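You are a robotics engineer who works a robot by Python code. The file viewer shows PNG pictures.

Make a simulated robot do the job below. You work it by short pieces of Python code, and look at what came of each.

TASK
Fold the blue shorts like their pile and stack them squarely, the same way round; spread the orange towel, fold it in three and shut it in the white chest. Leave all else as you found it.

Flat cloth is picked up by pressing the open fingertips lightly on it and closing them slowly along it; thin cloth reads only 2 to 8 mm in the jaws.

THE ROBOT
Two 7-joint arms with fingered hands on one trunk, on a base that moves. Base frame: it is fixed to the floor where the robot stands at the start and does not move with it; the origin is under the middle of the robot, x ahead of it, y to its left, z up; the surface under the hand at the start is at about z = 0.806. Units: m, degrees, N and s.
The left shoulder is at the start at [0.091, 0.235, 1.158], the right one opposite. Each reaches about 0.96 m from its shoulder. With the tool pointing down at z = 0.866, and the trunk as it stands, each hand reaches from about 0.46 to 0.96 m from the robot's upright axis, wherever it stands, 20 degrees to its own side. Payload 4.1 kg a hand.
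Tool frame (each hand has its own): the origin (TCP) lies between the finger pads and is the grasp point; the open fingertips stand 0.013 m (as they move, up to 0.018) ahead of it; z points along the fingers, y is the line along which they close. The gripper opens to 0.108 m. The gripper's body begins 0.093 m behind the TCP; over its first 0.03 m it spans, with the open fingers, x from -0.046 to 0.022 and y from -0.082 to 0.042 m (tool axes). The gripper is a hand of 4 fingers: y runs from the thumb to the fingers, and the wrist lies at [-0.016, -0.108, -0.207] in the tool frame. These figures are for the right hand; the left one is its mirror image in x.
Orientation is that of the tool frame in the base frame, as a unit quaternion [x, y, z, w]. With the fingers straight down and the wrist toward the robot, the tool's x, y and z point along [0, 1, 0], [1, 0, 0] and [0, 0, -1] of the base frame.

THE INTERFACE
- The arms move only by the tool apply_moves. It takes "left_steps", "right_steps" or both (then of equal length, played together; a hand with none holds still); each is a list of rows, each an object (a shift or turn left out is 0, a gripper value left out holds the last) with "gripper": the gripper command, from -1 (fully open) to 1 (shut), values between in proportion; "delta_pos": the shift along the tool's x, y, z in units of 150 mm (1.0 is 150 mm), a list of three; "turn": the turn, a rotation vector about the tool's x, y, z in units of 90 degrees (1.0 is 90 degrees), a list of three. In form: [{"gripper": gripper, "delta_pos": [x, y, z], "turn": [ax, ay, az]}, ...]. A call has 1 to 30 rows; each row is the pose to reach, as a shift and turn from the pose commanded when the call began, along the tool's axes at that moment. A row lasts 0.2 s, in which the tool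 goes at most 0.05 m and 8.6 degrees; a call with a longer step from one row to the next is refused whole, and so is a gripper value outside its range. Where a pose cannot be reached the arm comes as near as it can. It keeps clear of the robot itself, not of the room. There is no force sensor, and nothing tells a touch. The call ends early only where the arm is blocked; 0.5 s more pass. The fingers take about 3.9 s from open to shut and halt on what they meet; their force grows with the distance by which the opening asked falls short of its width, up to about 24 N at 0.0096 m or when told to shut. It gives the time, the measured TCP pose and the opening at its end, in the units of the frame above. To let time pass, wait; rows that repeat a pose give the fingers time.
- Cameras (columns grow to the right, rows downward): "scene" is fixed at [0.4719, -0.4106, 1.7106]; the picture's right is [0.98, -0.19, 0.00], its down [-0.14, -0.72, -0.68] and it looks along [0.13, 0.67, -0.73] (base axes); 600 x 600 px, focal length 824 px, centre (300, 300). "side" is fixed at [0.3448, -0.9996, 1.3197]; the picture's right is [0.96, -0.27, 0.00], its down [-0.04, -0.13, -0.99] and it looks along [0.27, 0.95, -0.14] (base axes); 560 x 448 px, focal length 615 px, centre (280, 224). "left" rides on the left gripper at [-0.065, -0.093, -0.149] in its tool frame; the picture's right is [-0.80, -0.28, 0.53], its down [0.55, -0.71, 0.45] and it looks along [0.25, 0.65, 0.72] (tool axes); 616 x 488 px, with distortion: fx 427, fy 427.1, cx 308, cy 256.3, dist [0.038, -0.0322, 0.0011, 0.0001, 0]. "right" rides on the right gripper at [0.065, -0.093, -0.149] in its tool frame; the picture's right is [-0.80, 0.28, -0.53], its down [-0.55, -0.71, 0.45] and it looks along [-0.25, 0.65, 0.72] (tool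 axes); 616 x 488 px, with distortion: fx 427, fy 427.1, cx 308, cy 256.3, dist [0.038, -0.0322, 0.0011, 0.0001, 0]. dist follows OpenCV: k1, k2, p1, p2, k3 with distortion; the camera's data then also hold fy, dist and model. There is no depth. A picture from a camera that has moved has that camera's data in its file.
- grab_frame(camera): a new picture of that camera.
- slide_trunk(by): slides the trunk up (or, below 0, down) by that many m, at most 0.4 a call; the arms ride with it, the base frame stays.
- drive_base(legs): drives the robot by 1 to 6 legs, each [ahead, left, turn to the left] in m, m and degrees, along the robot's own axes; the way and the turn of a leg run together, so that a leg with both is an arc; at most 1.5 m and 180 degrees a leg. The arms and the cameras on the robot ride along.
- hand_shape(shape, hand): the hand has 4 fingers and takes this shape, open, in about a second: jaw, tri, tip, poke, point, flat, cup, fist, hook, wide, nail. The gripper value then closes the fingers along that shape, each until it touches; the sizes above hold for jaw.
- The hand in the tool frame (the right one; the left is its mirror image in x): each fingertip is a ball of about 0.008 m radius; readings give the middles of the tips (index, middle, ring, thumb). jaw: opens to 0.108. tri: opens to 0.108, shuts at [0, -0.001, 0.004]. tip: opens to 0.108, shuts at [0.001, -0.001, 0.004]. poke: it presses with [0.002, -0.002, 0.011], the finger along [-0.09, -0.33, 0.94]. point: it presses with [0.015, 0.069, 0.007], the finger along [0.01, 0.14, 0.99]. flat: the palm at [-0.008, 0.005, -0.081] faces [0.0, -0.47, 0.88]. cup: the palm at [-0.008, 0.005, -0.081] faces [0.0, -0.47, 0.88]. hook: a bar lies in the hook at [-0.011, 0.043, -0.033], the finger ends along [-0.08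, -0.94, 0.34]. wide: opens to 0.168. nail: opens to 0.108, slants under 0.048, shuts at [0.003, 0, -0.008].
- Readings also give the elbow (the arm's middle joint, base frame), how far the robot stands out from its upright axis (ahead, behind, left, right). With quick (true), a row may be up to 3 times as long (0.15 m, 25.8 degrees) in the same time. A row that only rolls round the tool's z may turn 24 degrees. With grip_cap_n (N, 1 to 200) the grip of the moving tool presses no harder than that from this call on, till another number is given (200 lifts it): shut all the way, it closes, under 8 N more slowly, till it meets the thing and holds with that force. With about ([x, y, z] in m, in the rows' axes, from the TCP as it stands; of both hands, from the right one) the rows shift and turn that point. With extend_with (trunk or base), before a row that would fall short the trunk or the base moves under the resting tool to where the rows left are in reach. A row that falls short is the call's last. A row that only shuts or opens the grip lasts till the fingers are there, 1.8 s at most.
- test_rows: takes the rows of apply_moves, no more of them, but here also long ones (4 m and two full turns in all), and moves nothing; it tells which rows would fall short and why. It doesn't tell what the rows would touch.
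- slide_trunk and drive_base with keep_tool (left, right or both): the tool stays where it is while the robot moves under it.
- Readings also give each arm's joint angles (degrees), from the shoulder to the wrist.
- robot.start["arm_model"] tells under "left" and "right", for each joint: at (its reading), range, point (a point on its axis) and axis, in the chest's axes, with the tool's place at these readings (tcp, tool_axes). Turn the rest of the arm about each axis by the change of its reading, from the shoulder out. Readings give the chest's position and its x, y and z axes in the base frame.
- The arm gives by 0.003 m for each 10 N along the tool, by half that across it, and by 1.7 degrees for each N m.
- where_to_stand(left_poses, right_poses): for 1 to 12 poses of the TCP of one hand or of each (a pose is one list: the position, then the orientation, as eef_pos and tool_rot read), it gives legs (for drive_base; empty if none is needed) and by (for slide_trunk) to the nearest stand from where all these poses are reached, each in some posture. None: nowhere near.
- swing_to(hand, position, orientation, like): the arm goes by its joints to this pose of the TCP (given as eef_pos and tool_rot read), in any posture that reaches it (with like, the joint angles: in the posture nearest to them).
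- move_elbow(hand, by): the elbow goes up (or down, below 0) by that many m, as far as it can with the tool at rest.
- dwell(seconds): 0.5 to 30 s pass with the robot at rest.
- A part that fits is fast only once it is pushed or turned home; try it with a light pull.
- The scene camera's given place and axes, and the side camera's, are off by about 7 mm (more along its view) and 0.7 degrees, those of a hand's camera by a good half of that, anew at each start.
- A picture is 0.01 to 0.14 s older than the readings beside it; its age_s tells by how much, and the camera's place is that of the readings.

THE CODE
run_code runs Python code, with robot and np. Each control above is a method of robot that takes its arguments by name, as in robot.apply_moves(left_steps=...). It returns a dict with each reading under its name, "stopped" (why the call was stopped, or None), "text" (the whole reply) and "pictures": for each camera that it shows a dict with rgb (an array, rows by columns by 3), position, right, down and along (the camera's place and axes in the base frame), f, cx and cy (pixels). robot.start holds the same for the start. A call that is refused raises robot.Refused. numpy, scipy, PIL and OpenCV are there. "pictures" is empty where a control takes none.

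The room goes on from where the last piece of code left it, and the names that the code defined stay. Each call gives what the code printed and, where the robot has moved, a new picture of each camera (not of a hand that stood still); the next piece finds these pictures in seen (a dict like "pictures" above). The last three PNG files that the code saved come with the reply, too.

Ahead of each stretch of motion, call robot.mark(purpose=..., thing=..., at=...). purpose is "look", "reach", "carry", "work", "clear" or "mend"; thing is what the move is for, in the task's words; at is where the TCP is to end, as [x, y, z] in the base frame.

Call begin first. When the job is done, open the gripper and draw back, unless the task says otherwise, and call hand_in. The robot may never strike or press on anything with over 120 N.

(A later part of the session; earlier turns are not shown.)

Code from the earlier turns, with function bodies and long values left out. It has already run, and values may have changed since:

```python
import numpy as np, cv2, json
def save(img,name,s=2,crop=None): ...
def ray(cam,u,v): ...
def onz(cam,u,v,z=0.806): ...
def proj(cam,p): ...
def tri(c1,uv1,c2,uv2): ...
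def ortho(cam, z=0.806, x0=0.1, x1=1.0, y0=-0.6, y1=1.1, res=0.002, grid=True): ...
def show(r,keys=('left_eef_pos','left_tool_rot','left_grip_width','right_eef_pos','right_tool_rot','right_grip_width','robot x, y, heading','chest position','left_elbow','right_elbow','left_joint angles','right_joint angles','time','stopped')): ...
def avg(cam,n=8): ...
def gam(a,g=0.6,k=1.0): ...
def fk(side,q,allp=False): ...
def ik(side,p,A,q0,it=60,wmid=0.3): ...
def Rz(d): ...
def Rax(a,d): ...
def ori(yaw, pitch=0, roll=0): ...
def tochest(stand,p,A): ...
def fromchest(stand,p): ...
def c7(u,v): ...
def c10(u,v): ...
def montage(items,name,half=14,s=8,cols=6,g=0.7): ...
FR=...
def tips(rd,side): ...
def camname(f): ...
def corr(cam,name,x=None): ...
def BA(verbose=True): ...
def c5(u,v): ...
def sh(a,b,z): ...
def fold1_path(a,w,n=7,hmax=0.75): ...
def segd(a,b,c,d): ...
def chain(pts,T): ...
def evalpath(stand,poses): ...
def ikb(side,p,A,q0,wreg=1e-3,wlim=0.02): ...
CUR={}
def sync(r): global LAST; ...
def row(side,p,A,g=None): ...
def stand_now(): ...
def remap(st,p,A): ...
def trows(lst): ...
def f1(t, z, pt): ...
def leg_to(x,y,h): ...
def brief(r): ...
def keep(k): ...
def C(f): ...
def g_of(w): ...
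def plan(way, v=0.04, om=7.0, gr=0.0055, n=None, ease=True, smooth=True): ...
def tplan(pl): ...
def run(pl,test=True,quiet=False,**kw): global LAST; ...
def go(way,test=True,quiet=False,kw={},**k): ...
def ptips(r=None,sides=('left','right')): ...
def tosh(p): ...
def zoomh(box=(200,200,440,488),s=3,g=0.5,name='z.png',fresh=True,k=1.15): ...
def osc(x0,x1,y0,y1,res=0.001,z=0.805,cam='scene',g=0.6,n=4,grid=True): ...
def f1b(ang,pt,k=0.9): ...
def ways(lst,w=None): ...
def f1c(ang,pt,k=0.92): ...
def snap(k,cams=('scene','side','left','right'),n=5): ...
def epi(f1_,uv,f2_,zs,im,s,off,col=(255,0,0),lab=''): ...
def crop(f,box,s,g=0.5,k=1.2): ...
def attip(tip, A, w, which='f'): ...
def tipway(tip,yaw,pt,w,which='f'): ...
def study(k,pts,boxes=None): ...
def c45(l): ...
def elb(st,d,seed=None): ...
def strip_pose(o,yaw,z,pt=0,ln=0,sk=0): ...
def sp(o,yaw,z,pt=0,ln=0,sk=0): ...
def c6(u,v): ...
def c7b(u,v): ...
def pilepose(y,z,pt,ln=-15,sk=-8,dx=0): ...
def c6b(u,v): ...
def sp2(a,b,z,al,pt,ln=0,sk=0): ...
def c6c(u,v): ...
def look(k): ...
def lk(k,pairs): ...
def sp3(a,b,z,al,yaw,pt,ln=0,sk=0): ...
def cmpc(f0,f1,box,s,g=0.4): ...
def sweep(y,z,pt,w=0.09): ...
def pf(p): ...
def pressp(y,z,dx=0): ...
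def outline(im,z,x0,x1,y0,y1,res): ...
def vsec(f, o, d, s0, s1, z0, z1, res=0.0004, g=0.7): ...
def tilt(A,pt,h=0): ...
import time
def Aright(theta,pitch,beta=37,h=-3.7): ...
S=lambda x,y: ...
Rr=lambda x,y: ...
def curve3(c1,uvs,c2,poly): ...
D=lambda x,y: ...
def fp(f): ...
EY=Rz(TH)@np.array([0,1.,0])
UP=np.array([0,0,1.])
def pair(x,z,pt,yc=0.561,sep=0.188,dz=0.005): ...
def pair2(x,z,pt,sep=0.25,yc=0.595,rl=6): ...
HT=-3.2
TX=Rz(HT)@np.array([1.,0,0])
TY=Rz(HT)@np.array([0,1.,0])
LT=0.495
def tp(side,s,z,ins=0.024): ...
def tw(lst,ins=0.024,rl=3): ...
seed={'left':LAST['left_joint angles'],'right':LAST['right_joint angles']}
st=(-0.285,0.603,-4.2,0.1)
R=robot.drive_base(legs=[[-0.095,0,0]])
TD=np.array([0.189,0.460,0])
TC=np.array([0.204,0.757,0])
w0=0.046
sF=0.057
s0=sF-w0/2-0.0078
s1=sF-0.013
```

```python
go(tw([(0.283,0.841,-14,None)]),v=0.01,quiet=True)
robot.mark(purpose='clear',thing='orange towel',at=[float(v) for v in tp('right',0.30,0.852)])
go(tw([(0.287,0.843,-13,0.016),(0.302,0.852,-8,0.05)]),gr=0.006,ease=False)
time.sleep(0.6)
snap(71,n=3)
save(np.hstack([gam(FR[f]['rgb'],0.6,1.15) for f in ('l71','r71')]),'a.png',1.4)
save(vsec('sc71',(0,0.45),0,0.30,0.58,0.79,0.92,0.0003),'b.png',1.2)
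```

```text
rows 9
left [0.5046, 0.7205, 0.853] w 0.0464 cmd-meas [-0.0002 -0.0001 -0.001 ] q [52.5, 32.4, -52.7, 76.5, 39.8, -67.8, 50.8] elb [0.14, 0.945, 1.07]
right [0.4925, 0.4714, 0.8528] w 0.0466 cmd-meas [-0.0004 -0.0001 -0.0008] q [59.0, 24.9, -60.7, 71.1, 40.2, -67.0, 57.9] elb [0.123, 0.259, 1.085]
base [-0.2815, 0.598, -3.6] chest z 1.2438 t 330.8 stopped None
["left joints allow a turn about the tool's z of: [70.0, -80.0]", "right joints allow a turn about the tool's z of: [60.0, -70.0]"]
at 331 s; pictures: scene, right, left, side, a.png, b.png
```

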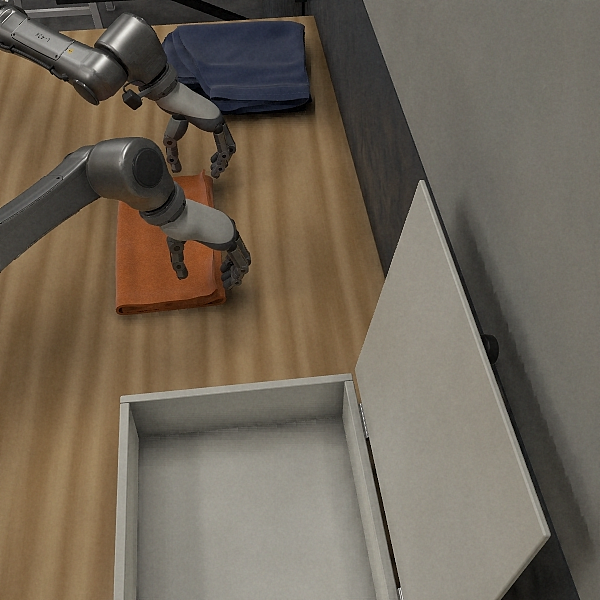

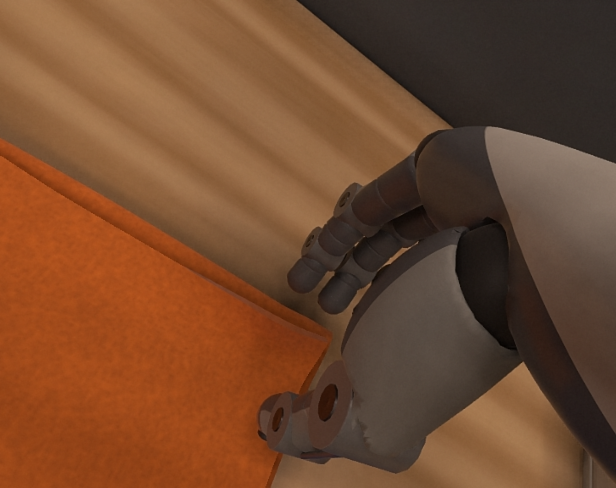

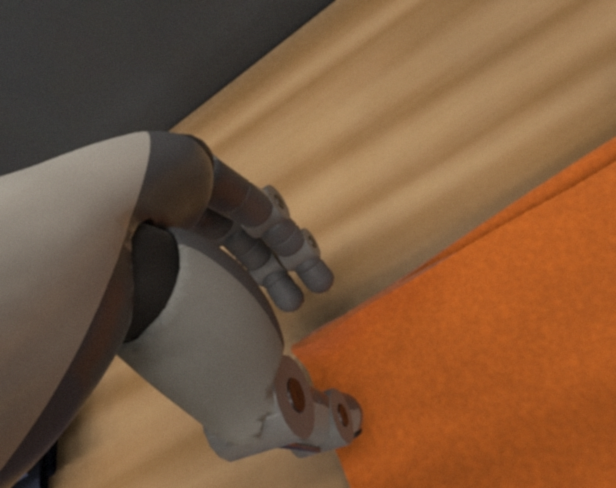

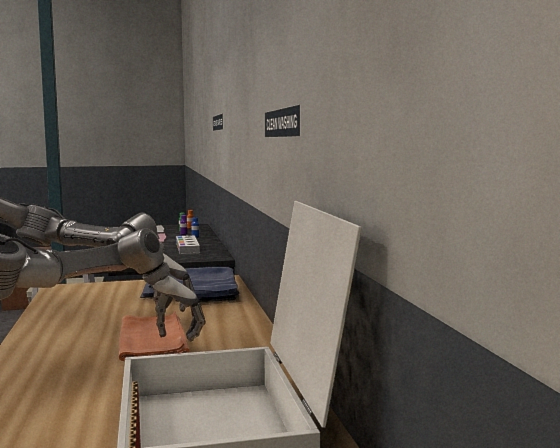

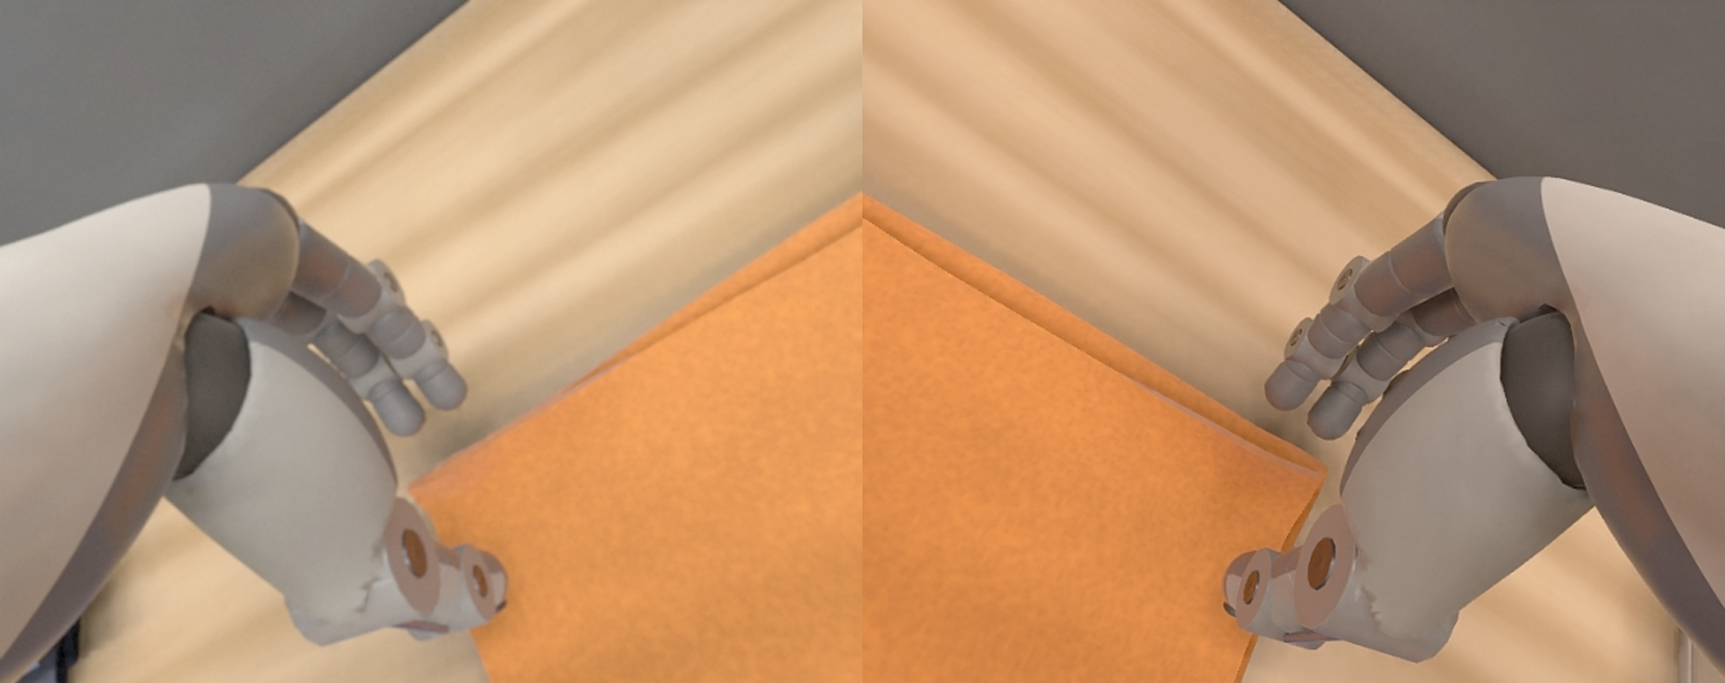

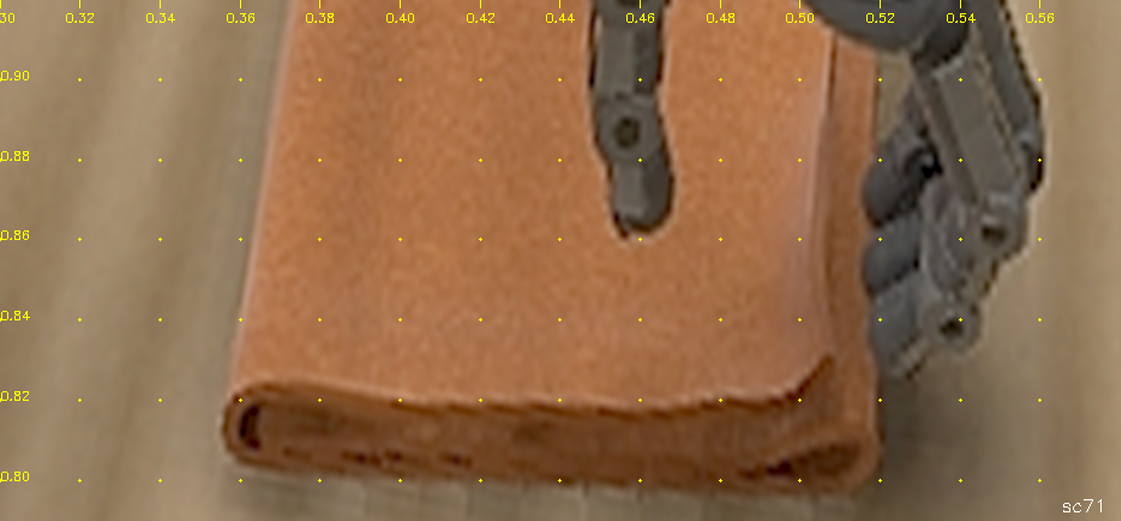

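```python
S2={'right':np.array([0.356,0.452,0])+TY*0.033,'left':np.array([0.369,0.750,0])-TY*0.028}
def bw(lst,rl=3):
    return {sd:[(S2[sd]+TX*s+UP*z,ori(HT,pt,rl if sd=='right' else -rl),w) for s,z,pt,w in lst] for sd in ('left','right')}
robot.mark(purpose='reach',thing='orange towel',at=[float(v) for v in S2['right']+TX*0.02+UP*0.82])
go(bw([(0.085,0.868,0,0.05),(0.018,0.856,12,0.05)]),v=0.022,om=5)
snap(72,n=4)
save(np.hstack([gam(FR[f]['rgb'],0.6,1.15) for f in ('l72','r72')]),'a.png',1.4)
save(np.hstack([gam(ortho(C(f),0.812,0.31,0.58,0.41,0.80,0.0006),0.6,1.1) for f in ('sc72','l72','r72')]),'b.png',1)
save(crop('l43',(140,370,420,488),5,0.7,1.1),'c.png',1)
```

```text
rows 7
left [0.3852, 0.7211, 0.8567] w 0.0469 cmd-meas [ 0.0002 -0.0001 -0.0007] q [31.5, 39.9, -53.7, 109.5, 4.1, -69.5, 71.3] elb [0.034, 1.025, 0.997]
right [0.3748, 0.4843, 0.8569] w 0.0484 cmd-meas [ 0.001  -0.0004 -0.0009] q [41.1, 33.2, -64.5, 105.0, 3.3, -74.0, 80.1] elb [0.035, 0.185, 1.01]
base [-0.2815, 0.598, -3.6] chest z 1.2435 t 332.7 stopped None
["left joints allow a turn about the tool's z of: [70.0, -70.0]", "right joints allow a turn about the tool's z of: [90.0, -80.0]"]
at 333 s; pictures: scene, right, left, side, a.png, b.png, c.png
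```

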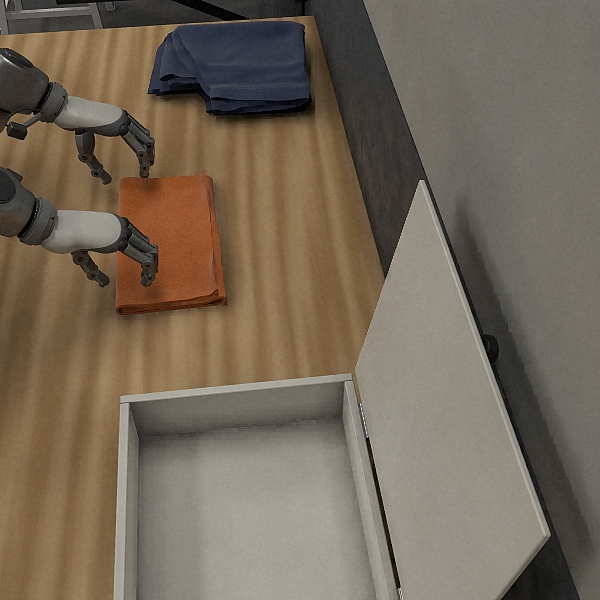

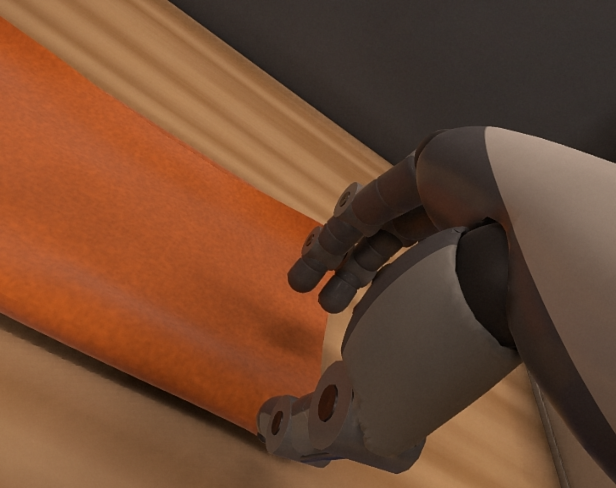

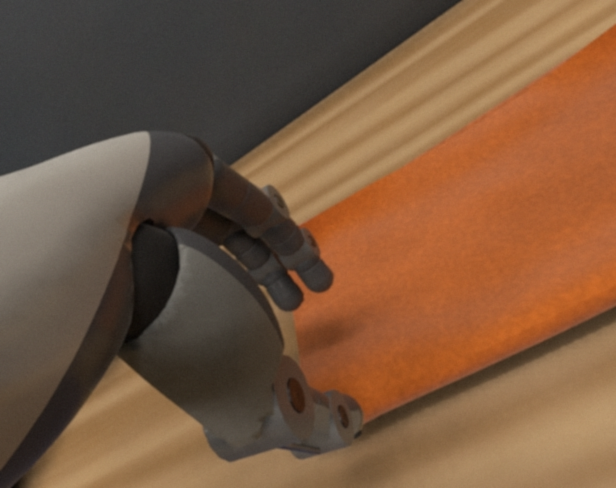

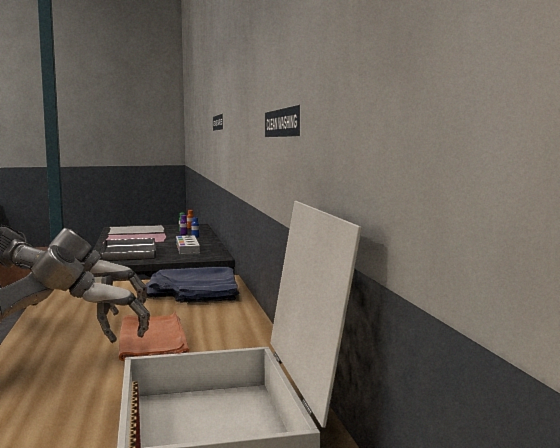

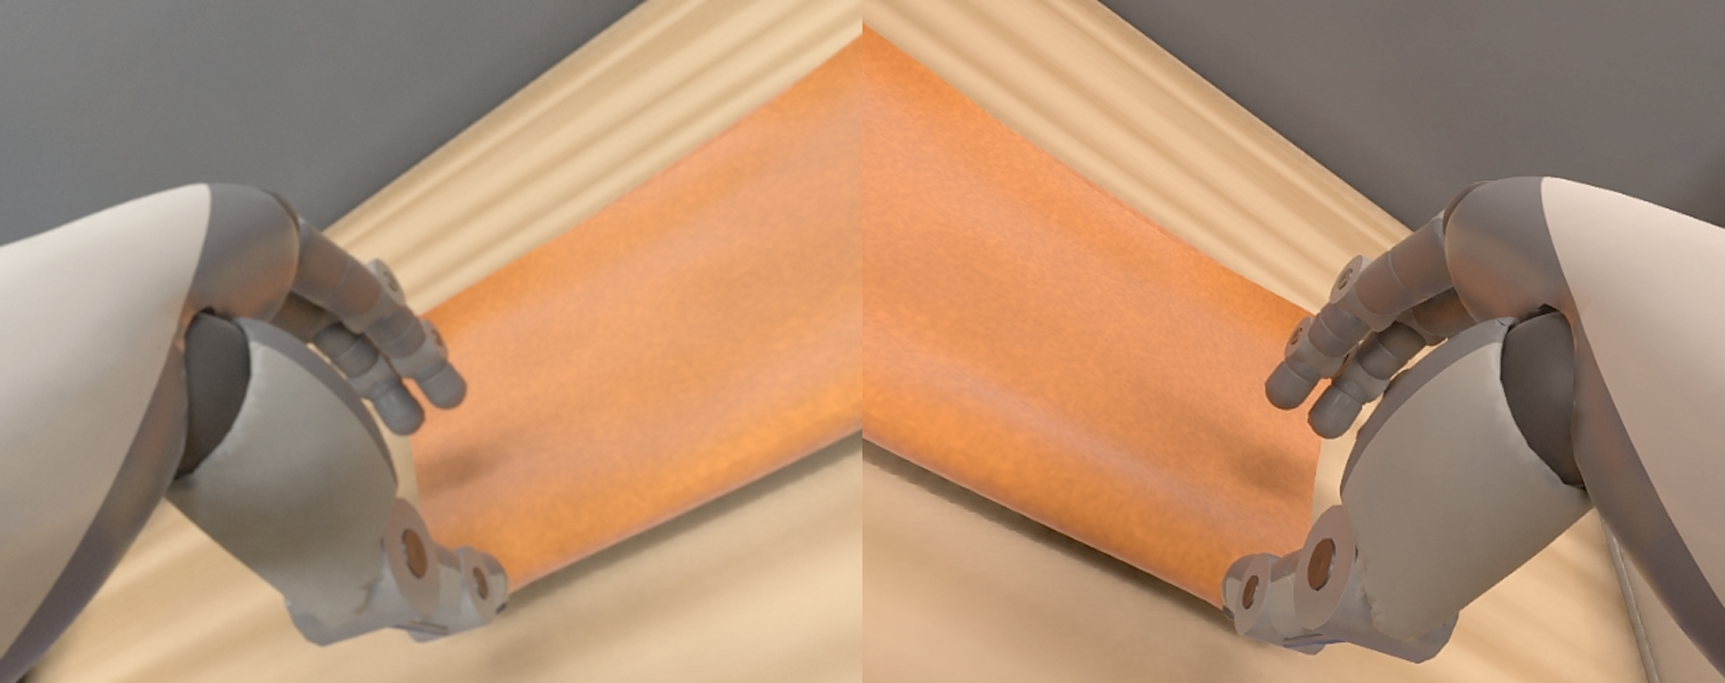

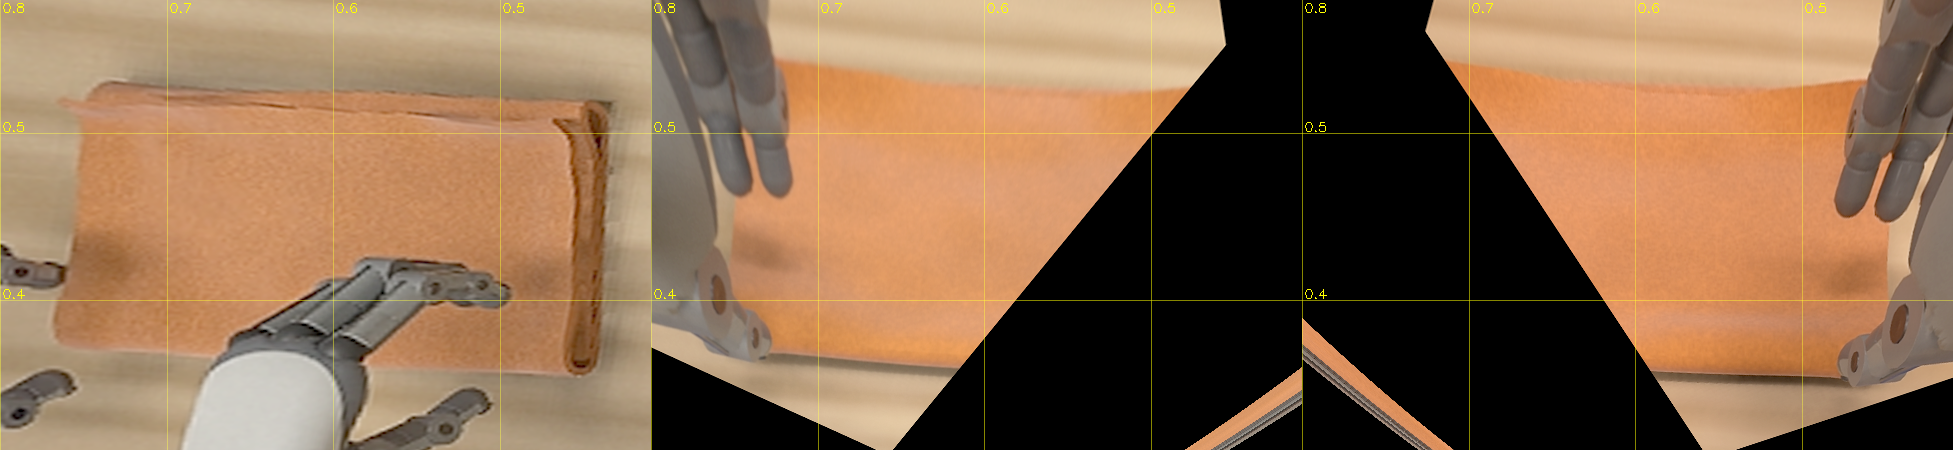

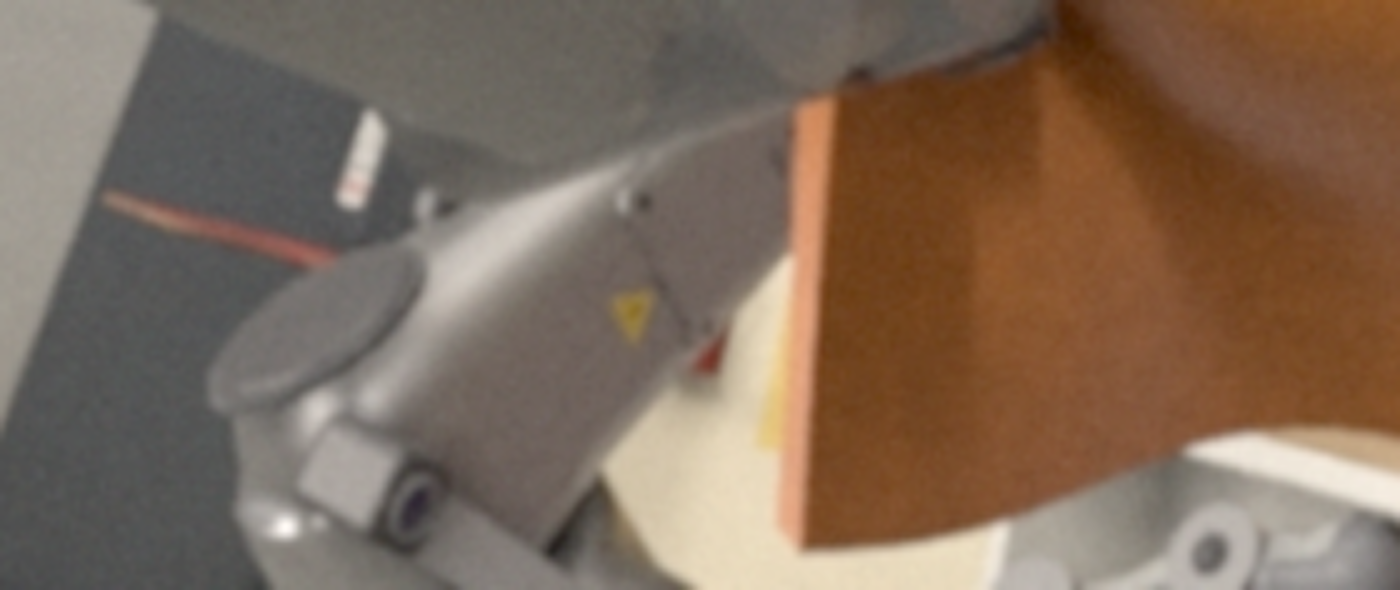

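```python
S2['right']=S2['right']-TX*0.002; S2['left']=S2['left']+TX*0.001
go(bw([(0.018,0.83,12,0.0485),(0.018,0.8172,12,0.0485)]),v=0.012,kw=dict(grip_cap_n=18)); ptips()
snap(73,('left','right','scene'),n=2)
go(bw([(0.028,0.8168,17,0.026),(0.038,0.8168,25,0.006),(0.038,0.8175,25,0.0),(0.038,0.8175,25,0.0)]),gr=0.004,ease=False); ptips()
snap(74,n=3)
save(np.vstack([np.hstack([gam(FR[f]['rgb'],0.6,1.15) for f in ('l%d'%k,'r%d'%k)]) for k in (73,74)]),'a.png',1.3)
save(np.vstack([vsec(f,(0,0.45),0,0.30,0.56,0.79,0.90,0.00025) for f in ('sc73','sc74')]),'b.png',1.2)
```

```text
rows 5
left [0.3853, 0.7214, 0.8198] w 0.0481 cmd-meas [ 0.0011 -0.0004 -0.0026] q [29.9, 38.5, -55.3, 104.7, 1.1, -65.0, 72.7] elb [0.026, 1.02, 0.986]
right [0.3733, 0.4842, 0.8202] w 0.049 cmd-meas [ 0.0005 -0.0001 -0.003 ] q [39.2, 32.0, -66.3, 100.5, 0.4, -69.7, 81.6] elb [0.026, 0.19, 0.997]
base [-0.2815, 0.598, -3.6] chest z 1.2433 t 334.2 stopped None
["left joints allow a turn about the tool's z of: [70.0, -110.0]", "right joints allow a turn about the tool's z of: [100.0, -360.0]"]
left tool [[-0.009, 0.0318, 0.0037], [0.0091, 0.0322, 0.0039], [0.027, 0.0317, 0.0011], [0.0039, -0.0332, 0.0023]] z [0.8233 0.8222 0.8239 0.8104]
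right tool [[0.0089, 0.0308, 0.0039], [-0.0103, 0.0323, 0.0038], [-0.0283, 0.0322, 0.0008], [-0.0032, -0.0329, 0.003]] z [0.8233 0.8226 0.8246 0.8103]
rows 13
left [0.4053, 0.7197, 0.8183] w 0.0137 cmd-meas [ 0.0011  0.0002 -0.0008] q [24.9, 35.2, -53.6, 98.6, -19.0, -55.6, 79.5] elb [-0.001, 1.008, 0.959]
right [0.3932, 0.4832, 0.8186] w 0.01 cmd-meas [ 0.0006 -0.0003 -0.0011] q [35.7, 30.3, -67.4, 94.5, -19.1, -63.4, 90.0] elb [0.008, 0.197, 0.977]
base [-0.2815, 0.598, -3.6] chest z 1.2436 t 337.7 stopped None
["left joints allow a turn about the tool's z of: [350.0, -70.0]", "right joints allow a turn about the tool's z of: [140.0, -360.0]"]
left tool [[-0.0081, 0.0152, 0.0043], [0.0102, 0.0149, 0.0044], [0.0272, 0.0096, -0.0009], [-0.0011, -0.0073, 0.001]] z [0.8212 0.8201 0.8218 0.8144]
right tool [[0.0092, 0.0128, 0.0038], [-0.0097, 0.0127, 0.0036], [-0.028, 0.0081, 0.0004], [0.0008, -0.0075, 0.0011]] z [0.8211 0.8203 0.8202 0.8145]
at 338 s; pictures: scene, right, left, side, a.png, b.png
```

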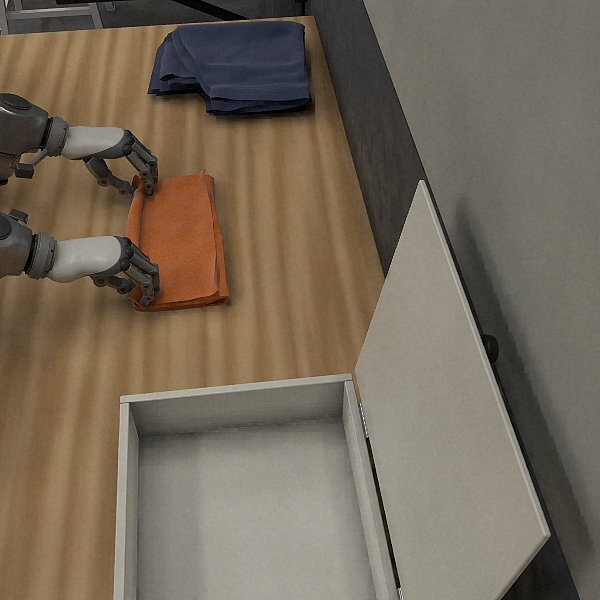

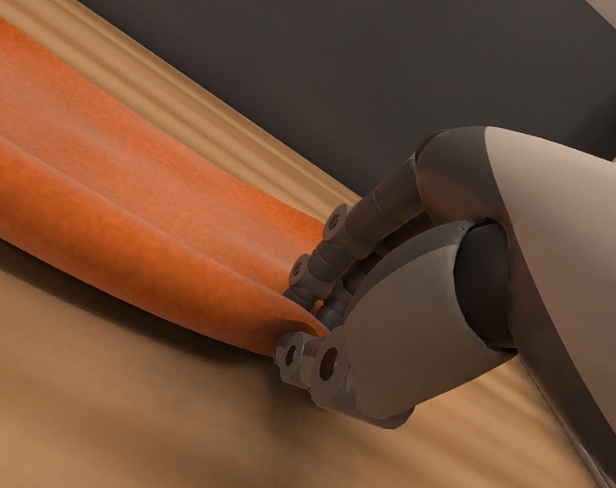

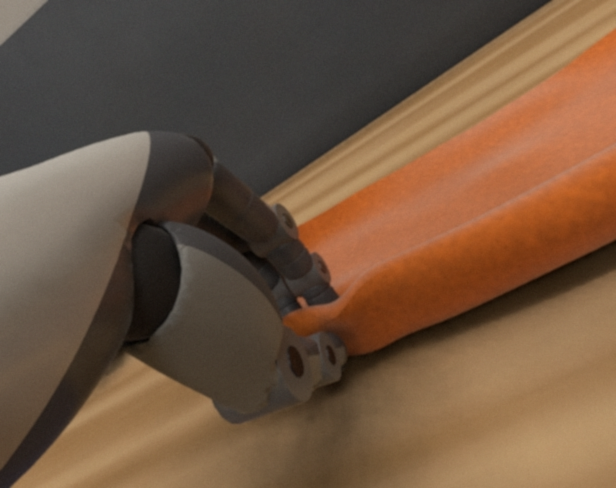

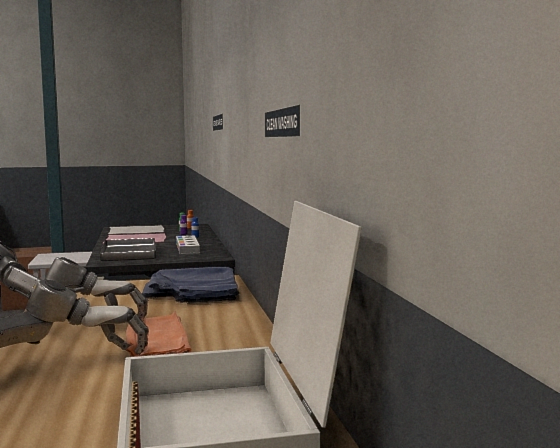

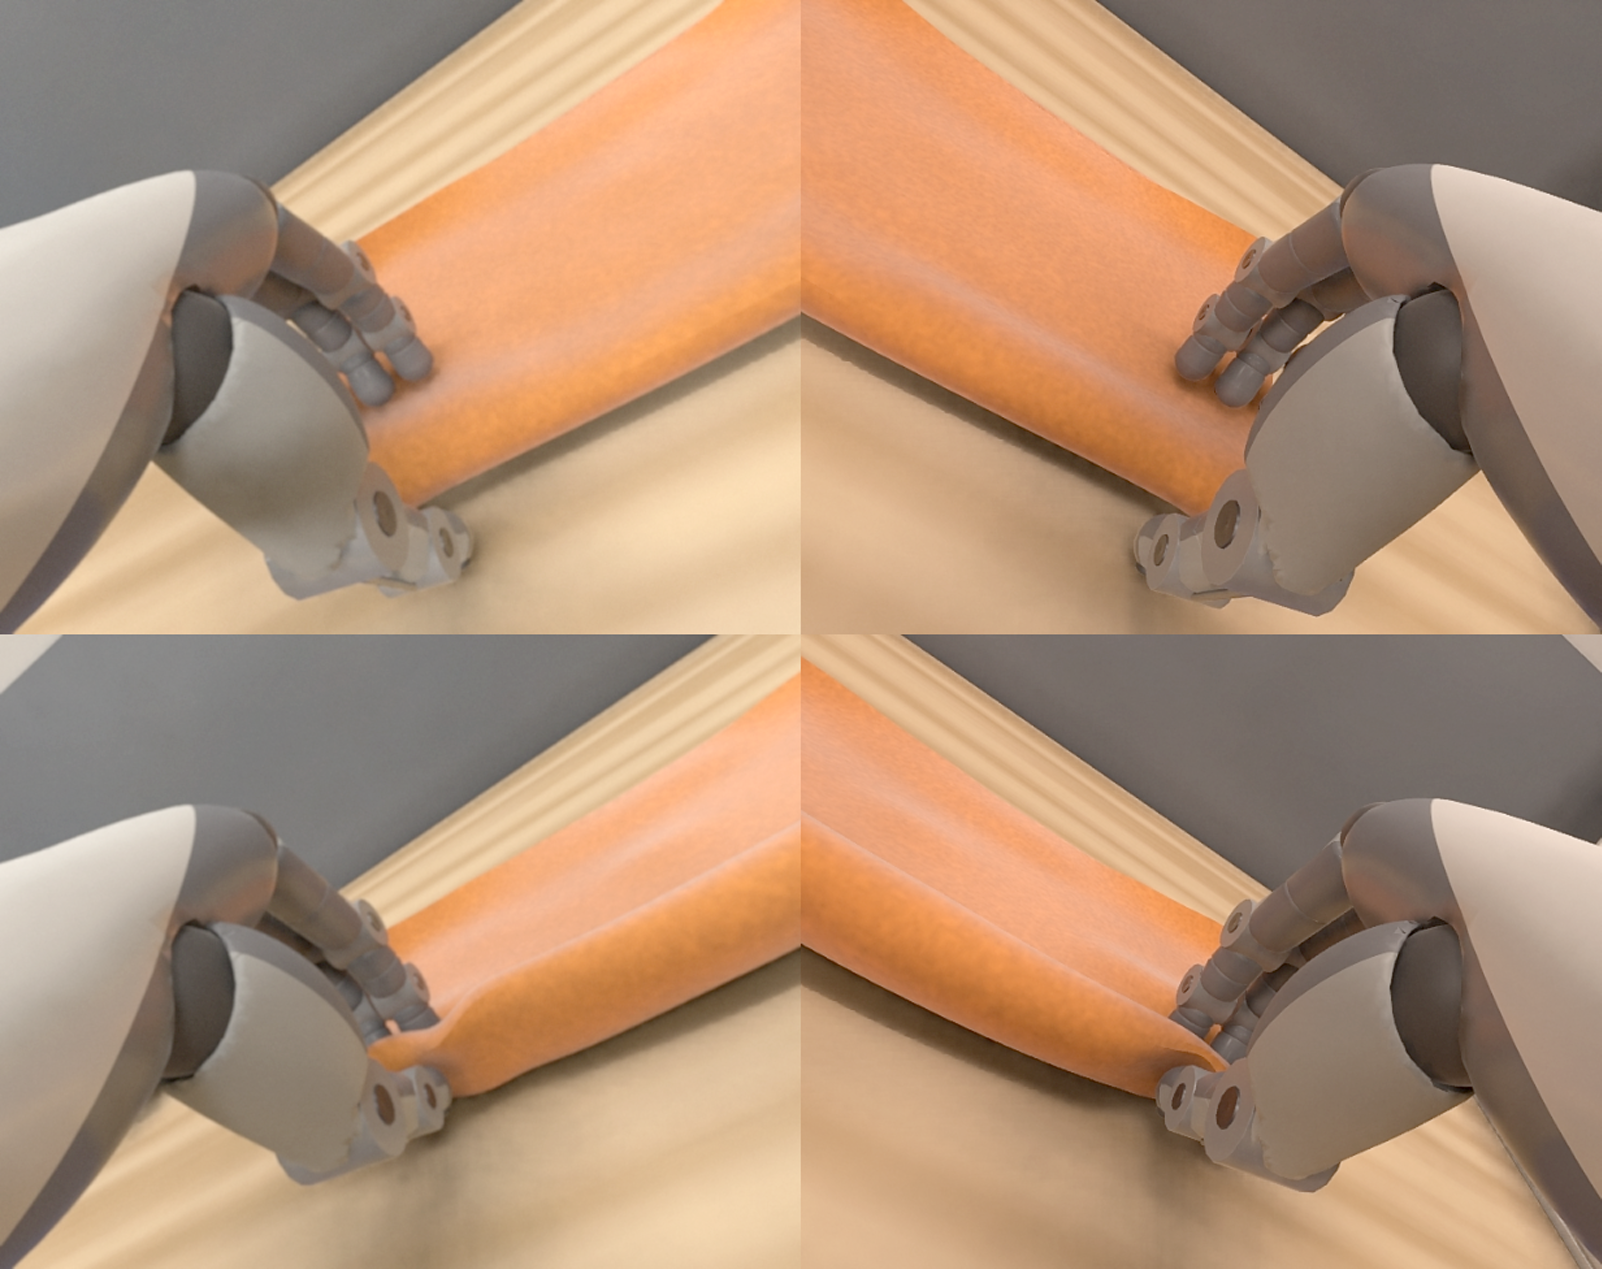

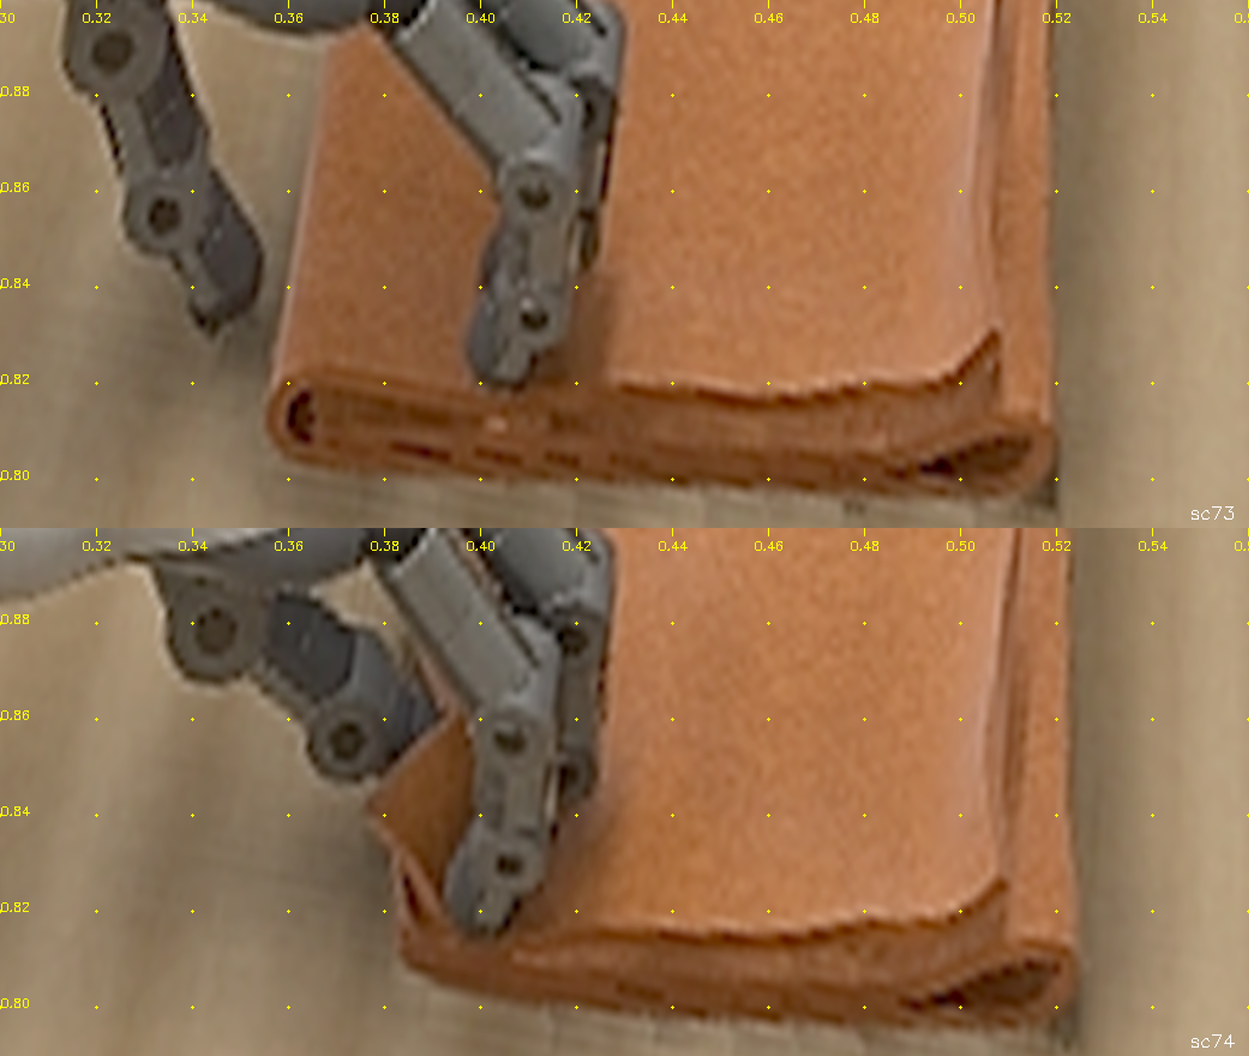

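```python
robot.mark(purpose='carry',thing='orange towel',at=[0.49,0.477,0.97])
go(bw([(0.052,0.865,25,None),(0.095,0.92,22,None),(0.13,0.97,18,None)]),v=0.018,om=4); ptips()
snap(75,n=2)
save(np.hstack([gam(FR[f]['rgb'],0.6,1.15) for f in ('l75','r75')]),'a.png',1.4)
save(np.hstack([vsec(f,(0,0.45),0,0.40,0.60,0.79,1.03,0.0003) for f in ('sc75','sd75')]),'b.png',1.2)
```

```text
rows 12
left [0.4973, 0.7146, 0.9702] w 0.0112 cmd-meas [ 0.0009  0.0001 -0.0002] q [46.4, 39.2, -49.8, 99.7, 13.0, -67.8, 66.3] elb [0.109, 0.997, 1.06]
right [0.4847, 0.4776, 0.9706] w 0.0061 cmd-meas [ 0.0009  0.0002 -0.0006] q [54.7, 32.7, -60.0, 95.4, 11.4, -70.8, 75.4] elb [0.098, 0.204, 1.079]
base [-0.2815, 0.598, -3.6] chest z 1.2427 t 340.6 stopped None
["left joints allow a turn about the tool's z of: [60.0, -160.0]", "right joints allow a turn about the tool's z of: [130.0, -60.0]"]
left tool [[-0.0083, 0.0145, 0.0037], [0.0103, 0.0145, 0.0041], [0.027, 0.009, -0.0003], [-0.0014, -0.0081, 0.0009]] z [0.9716 0.9703 0.972  0.9669]
right tool [[0.0086, 0.0115, 0.0034], [-0.0095, 0.0119, 0.0045], [-0.0281, 0.0049, 0.0006], [0.0007, -0.008, 0.0021]] z [0.9714 0.9696 0.9701 0.9661]
at 341 s; pictures: scene, right, left, side, a.png, b.png
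```

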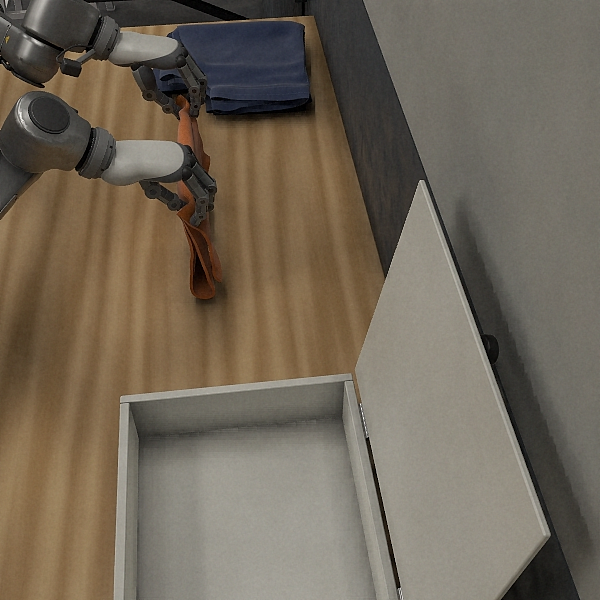

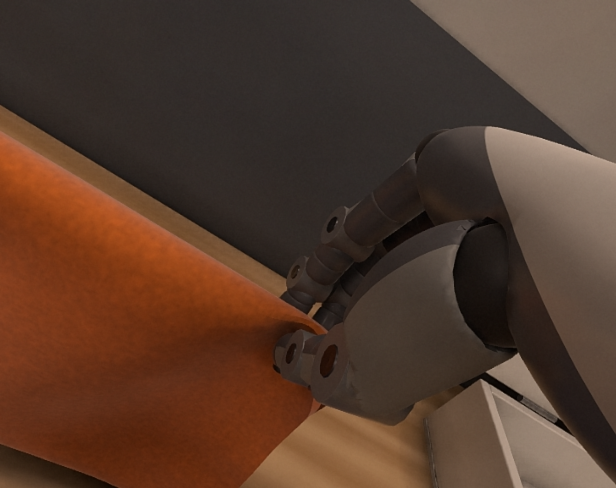

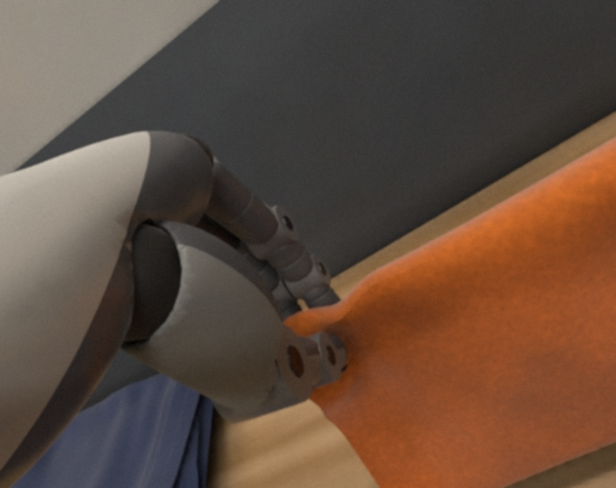

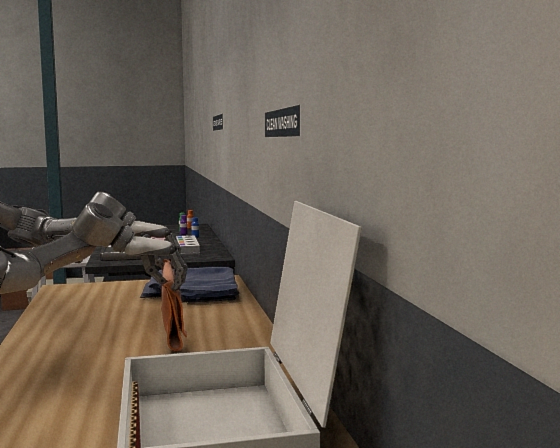

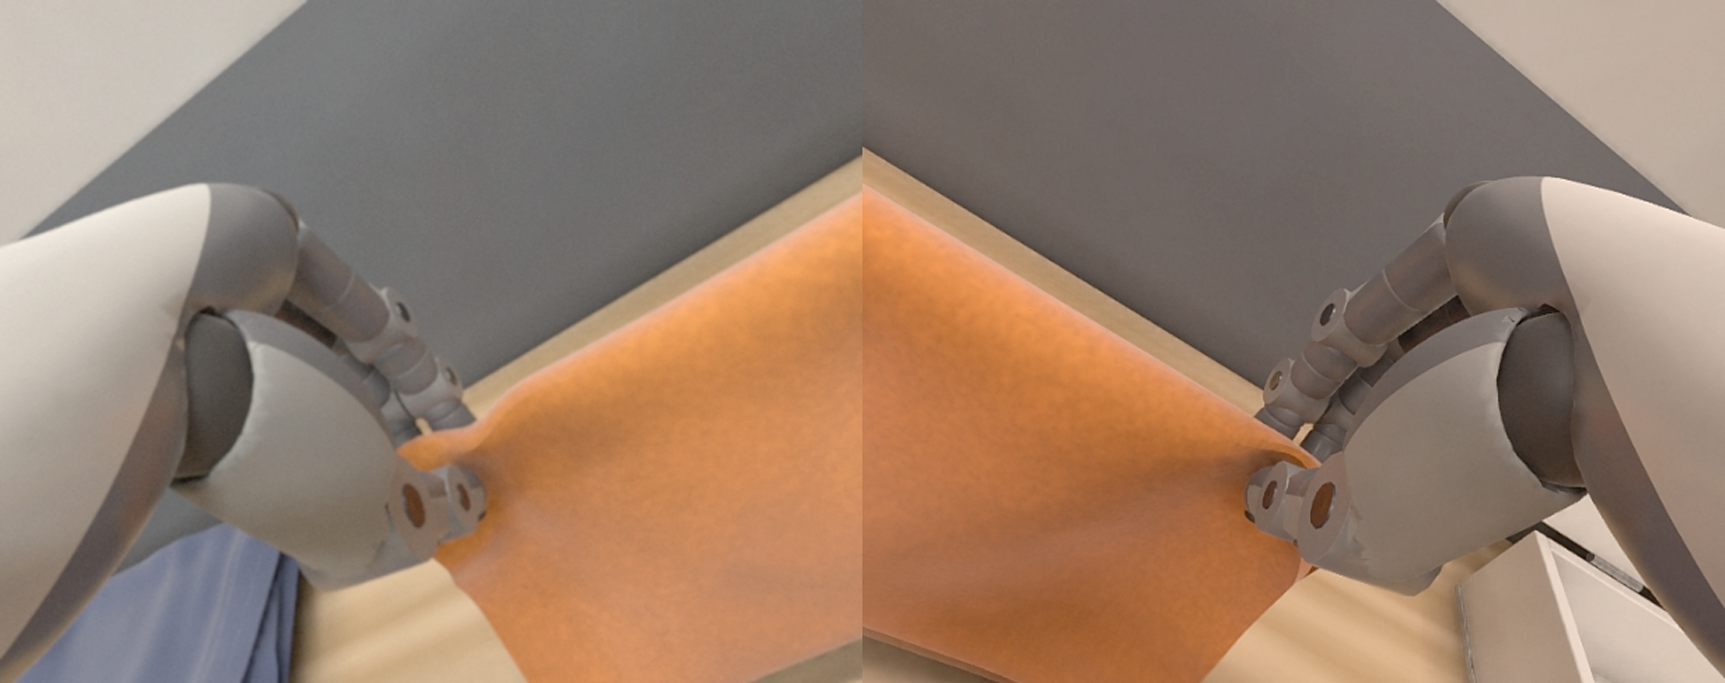

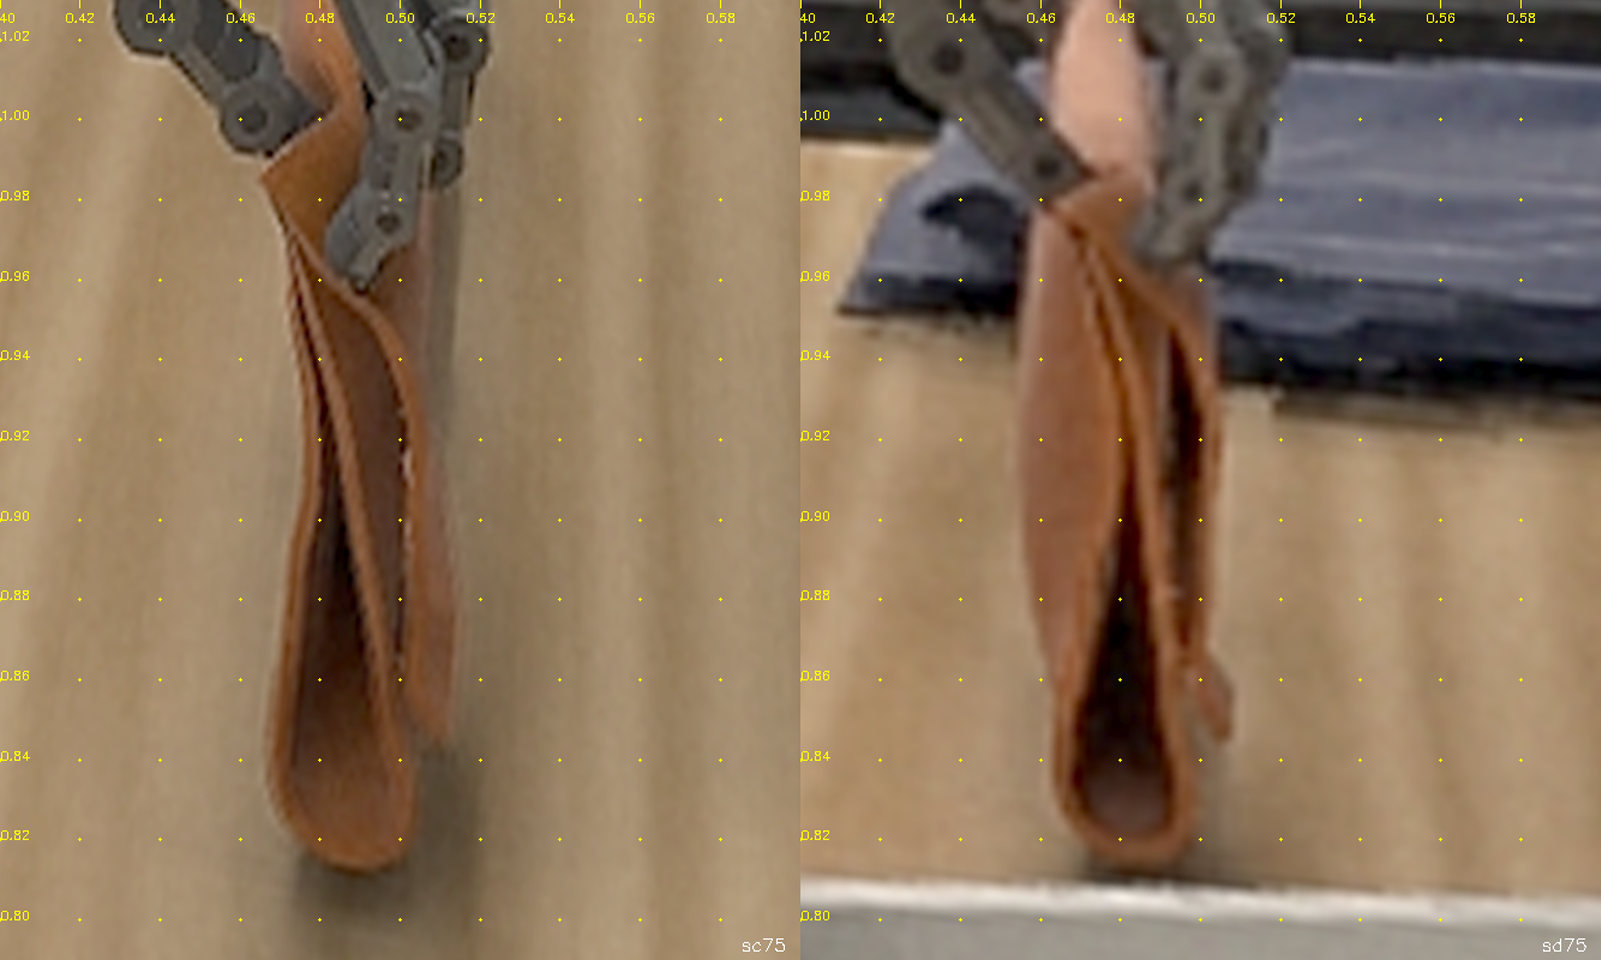

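```python
robot.mark(purpose='carry',thing='orange towel',at=[0.53,-0.09,1.068])
go({s:[(CUR[s][0]+UP*0.098-EY*0.04,None,None)] for s in ('left','right')},v=0.025,quiet=True)
R=robot.drive_base(legs=[leg_to(-0.235,0.072,-3.9)]); sync(R); brief(R)
time.sleep(1.0)
snap(76,n=2)
save(np.hstack([gam(FR[f]['rgb'],0.7,1.05) for f in ('l76','r76')]),'a.png',1.4)
```

```text
left [0.5439, 0.1624, 1.0681] w 0.0112 cmd-meas [0. 0. 0.] q [56.0, 37.4, -47.9, 103.3, 19.9, -79.3, 65.3] elb [0.195, 0.456, 1.106]
right [0.5324, -0.0741, 1.0686] w 0.0061 cmd-meas [0. 0. 0.] q [60.1, 40.0, -54.2, 102.9, 22.6, -76.6, 70.5] elb [0.157, -0.345, 1.134]
base [-0.2333, 0.0811, -3.4] chest z 1.2437 t 346.3 stopped None
at 346 s; pictures: scene, right, left, side, a.png
```

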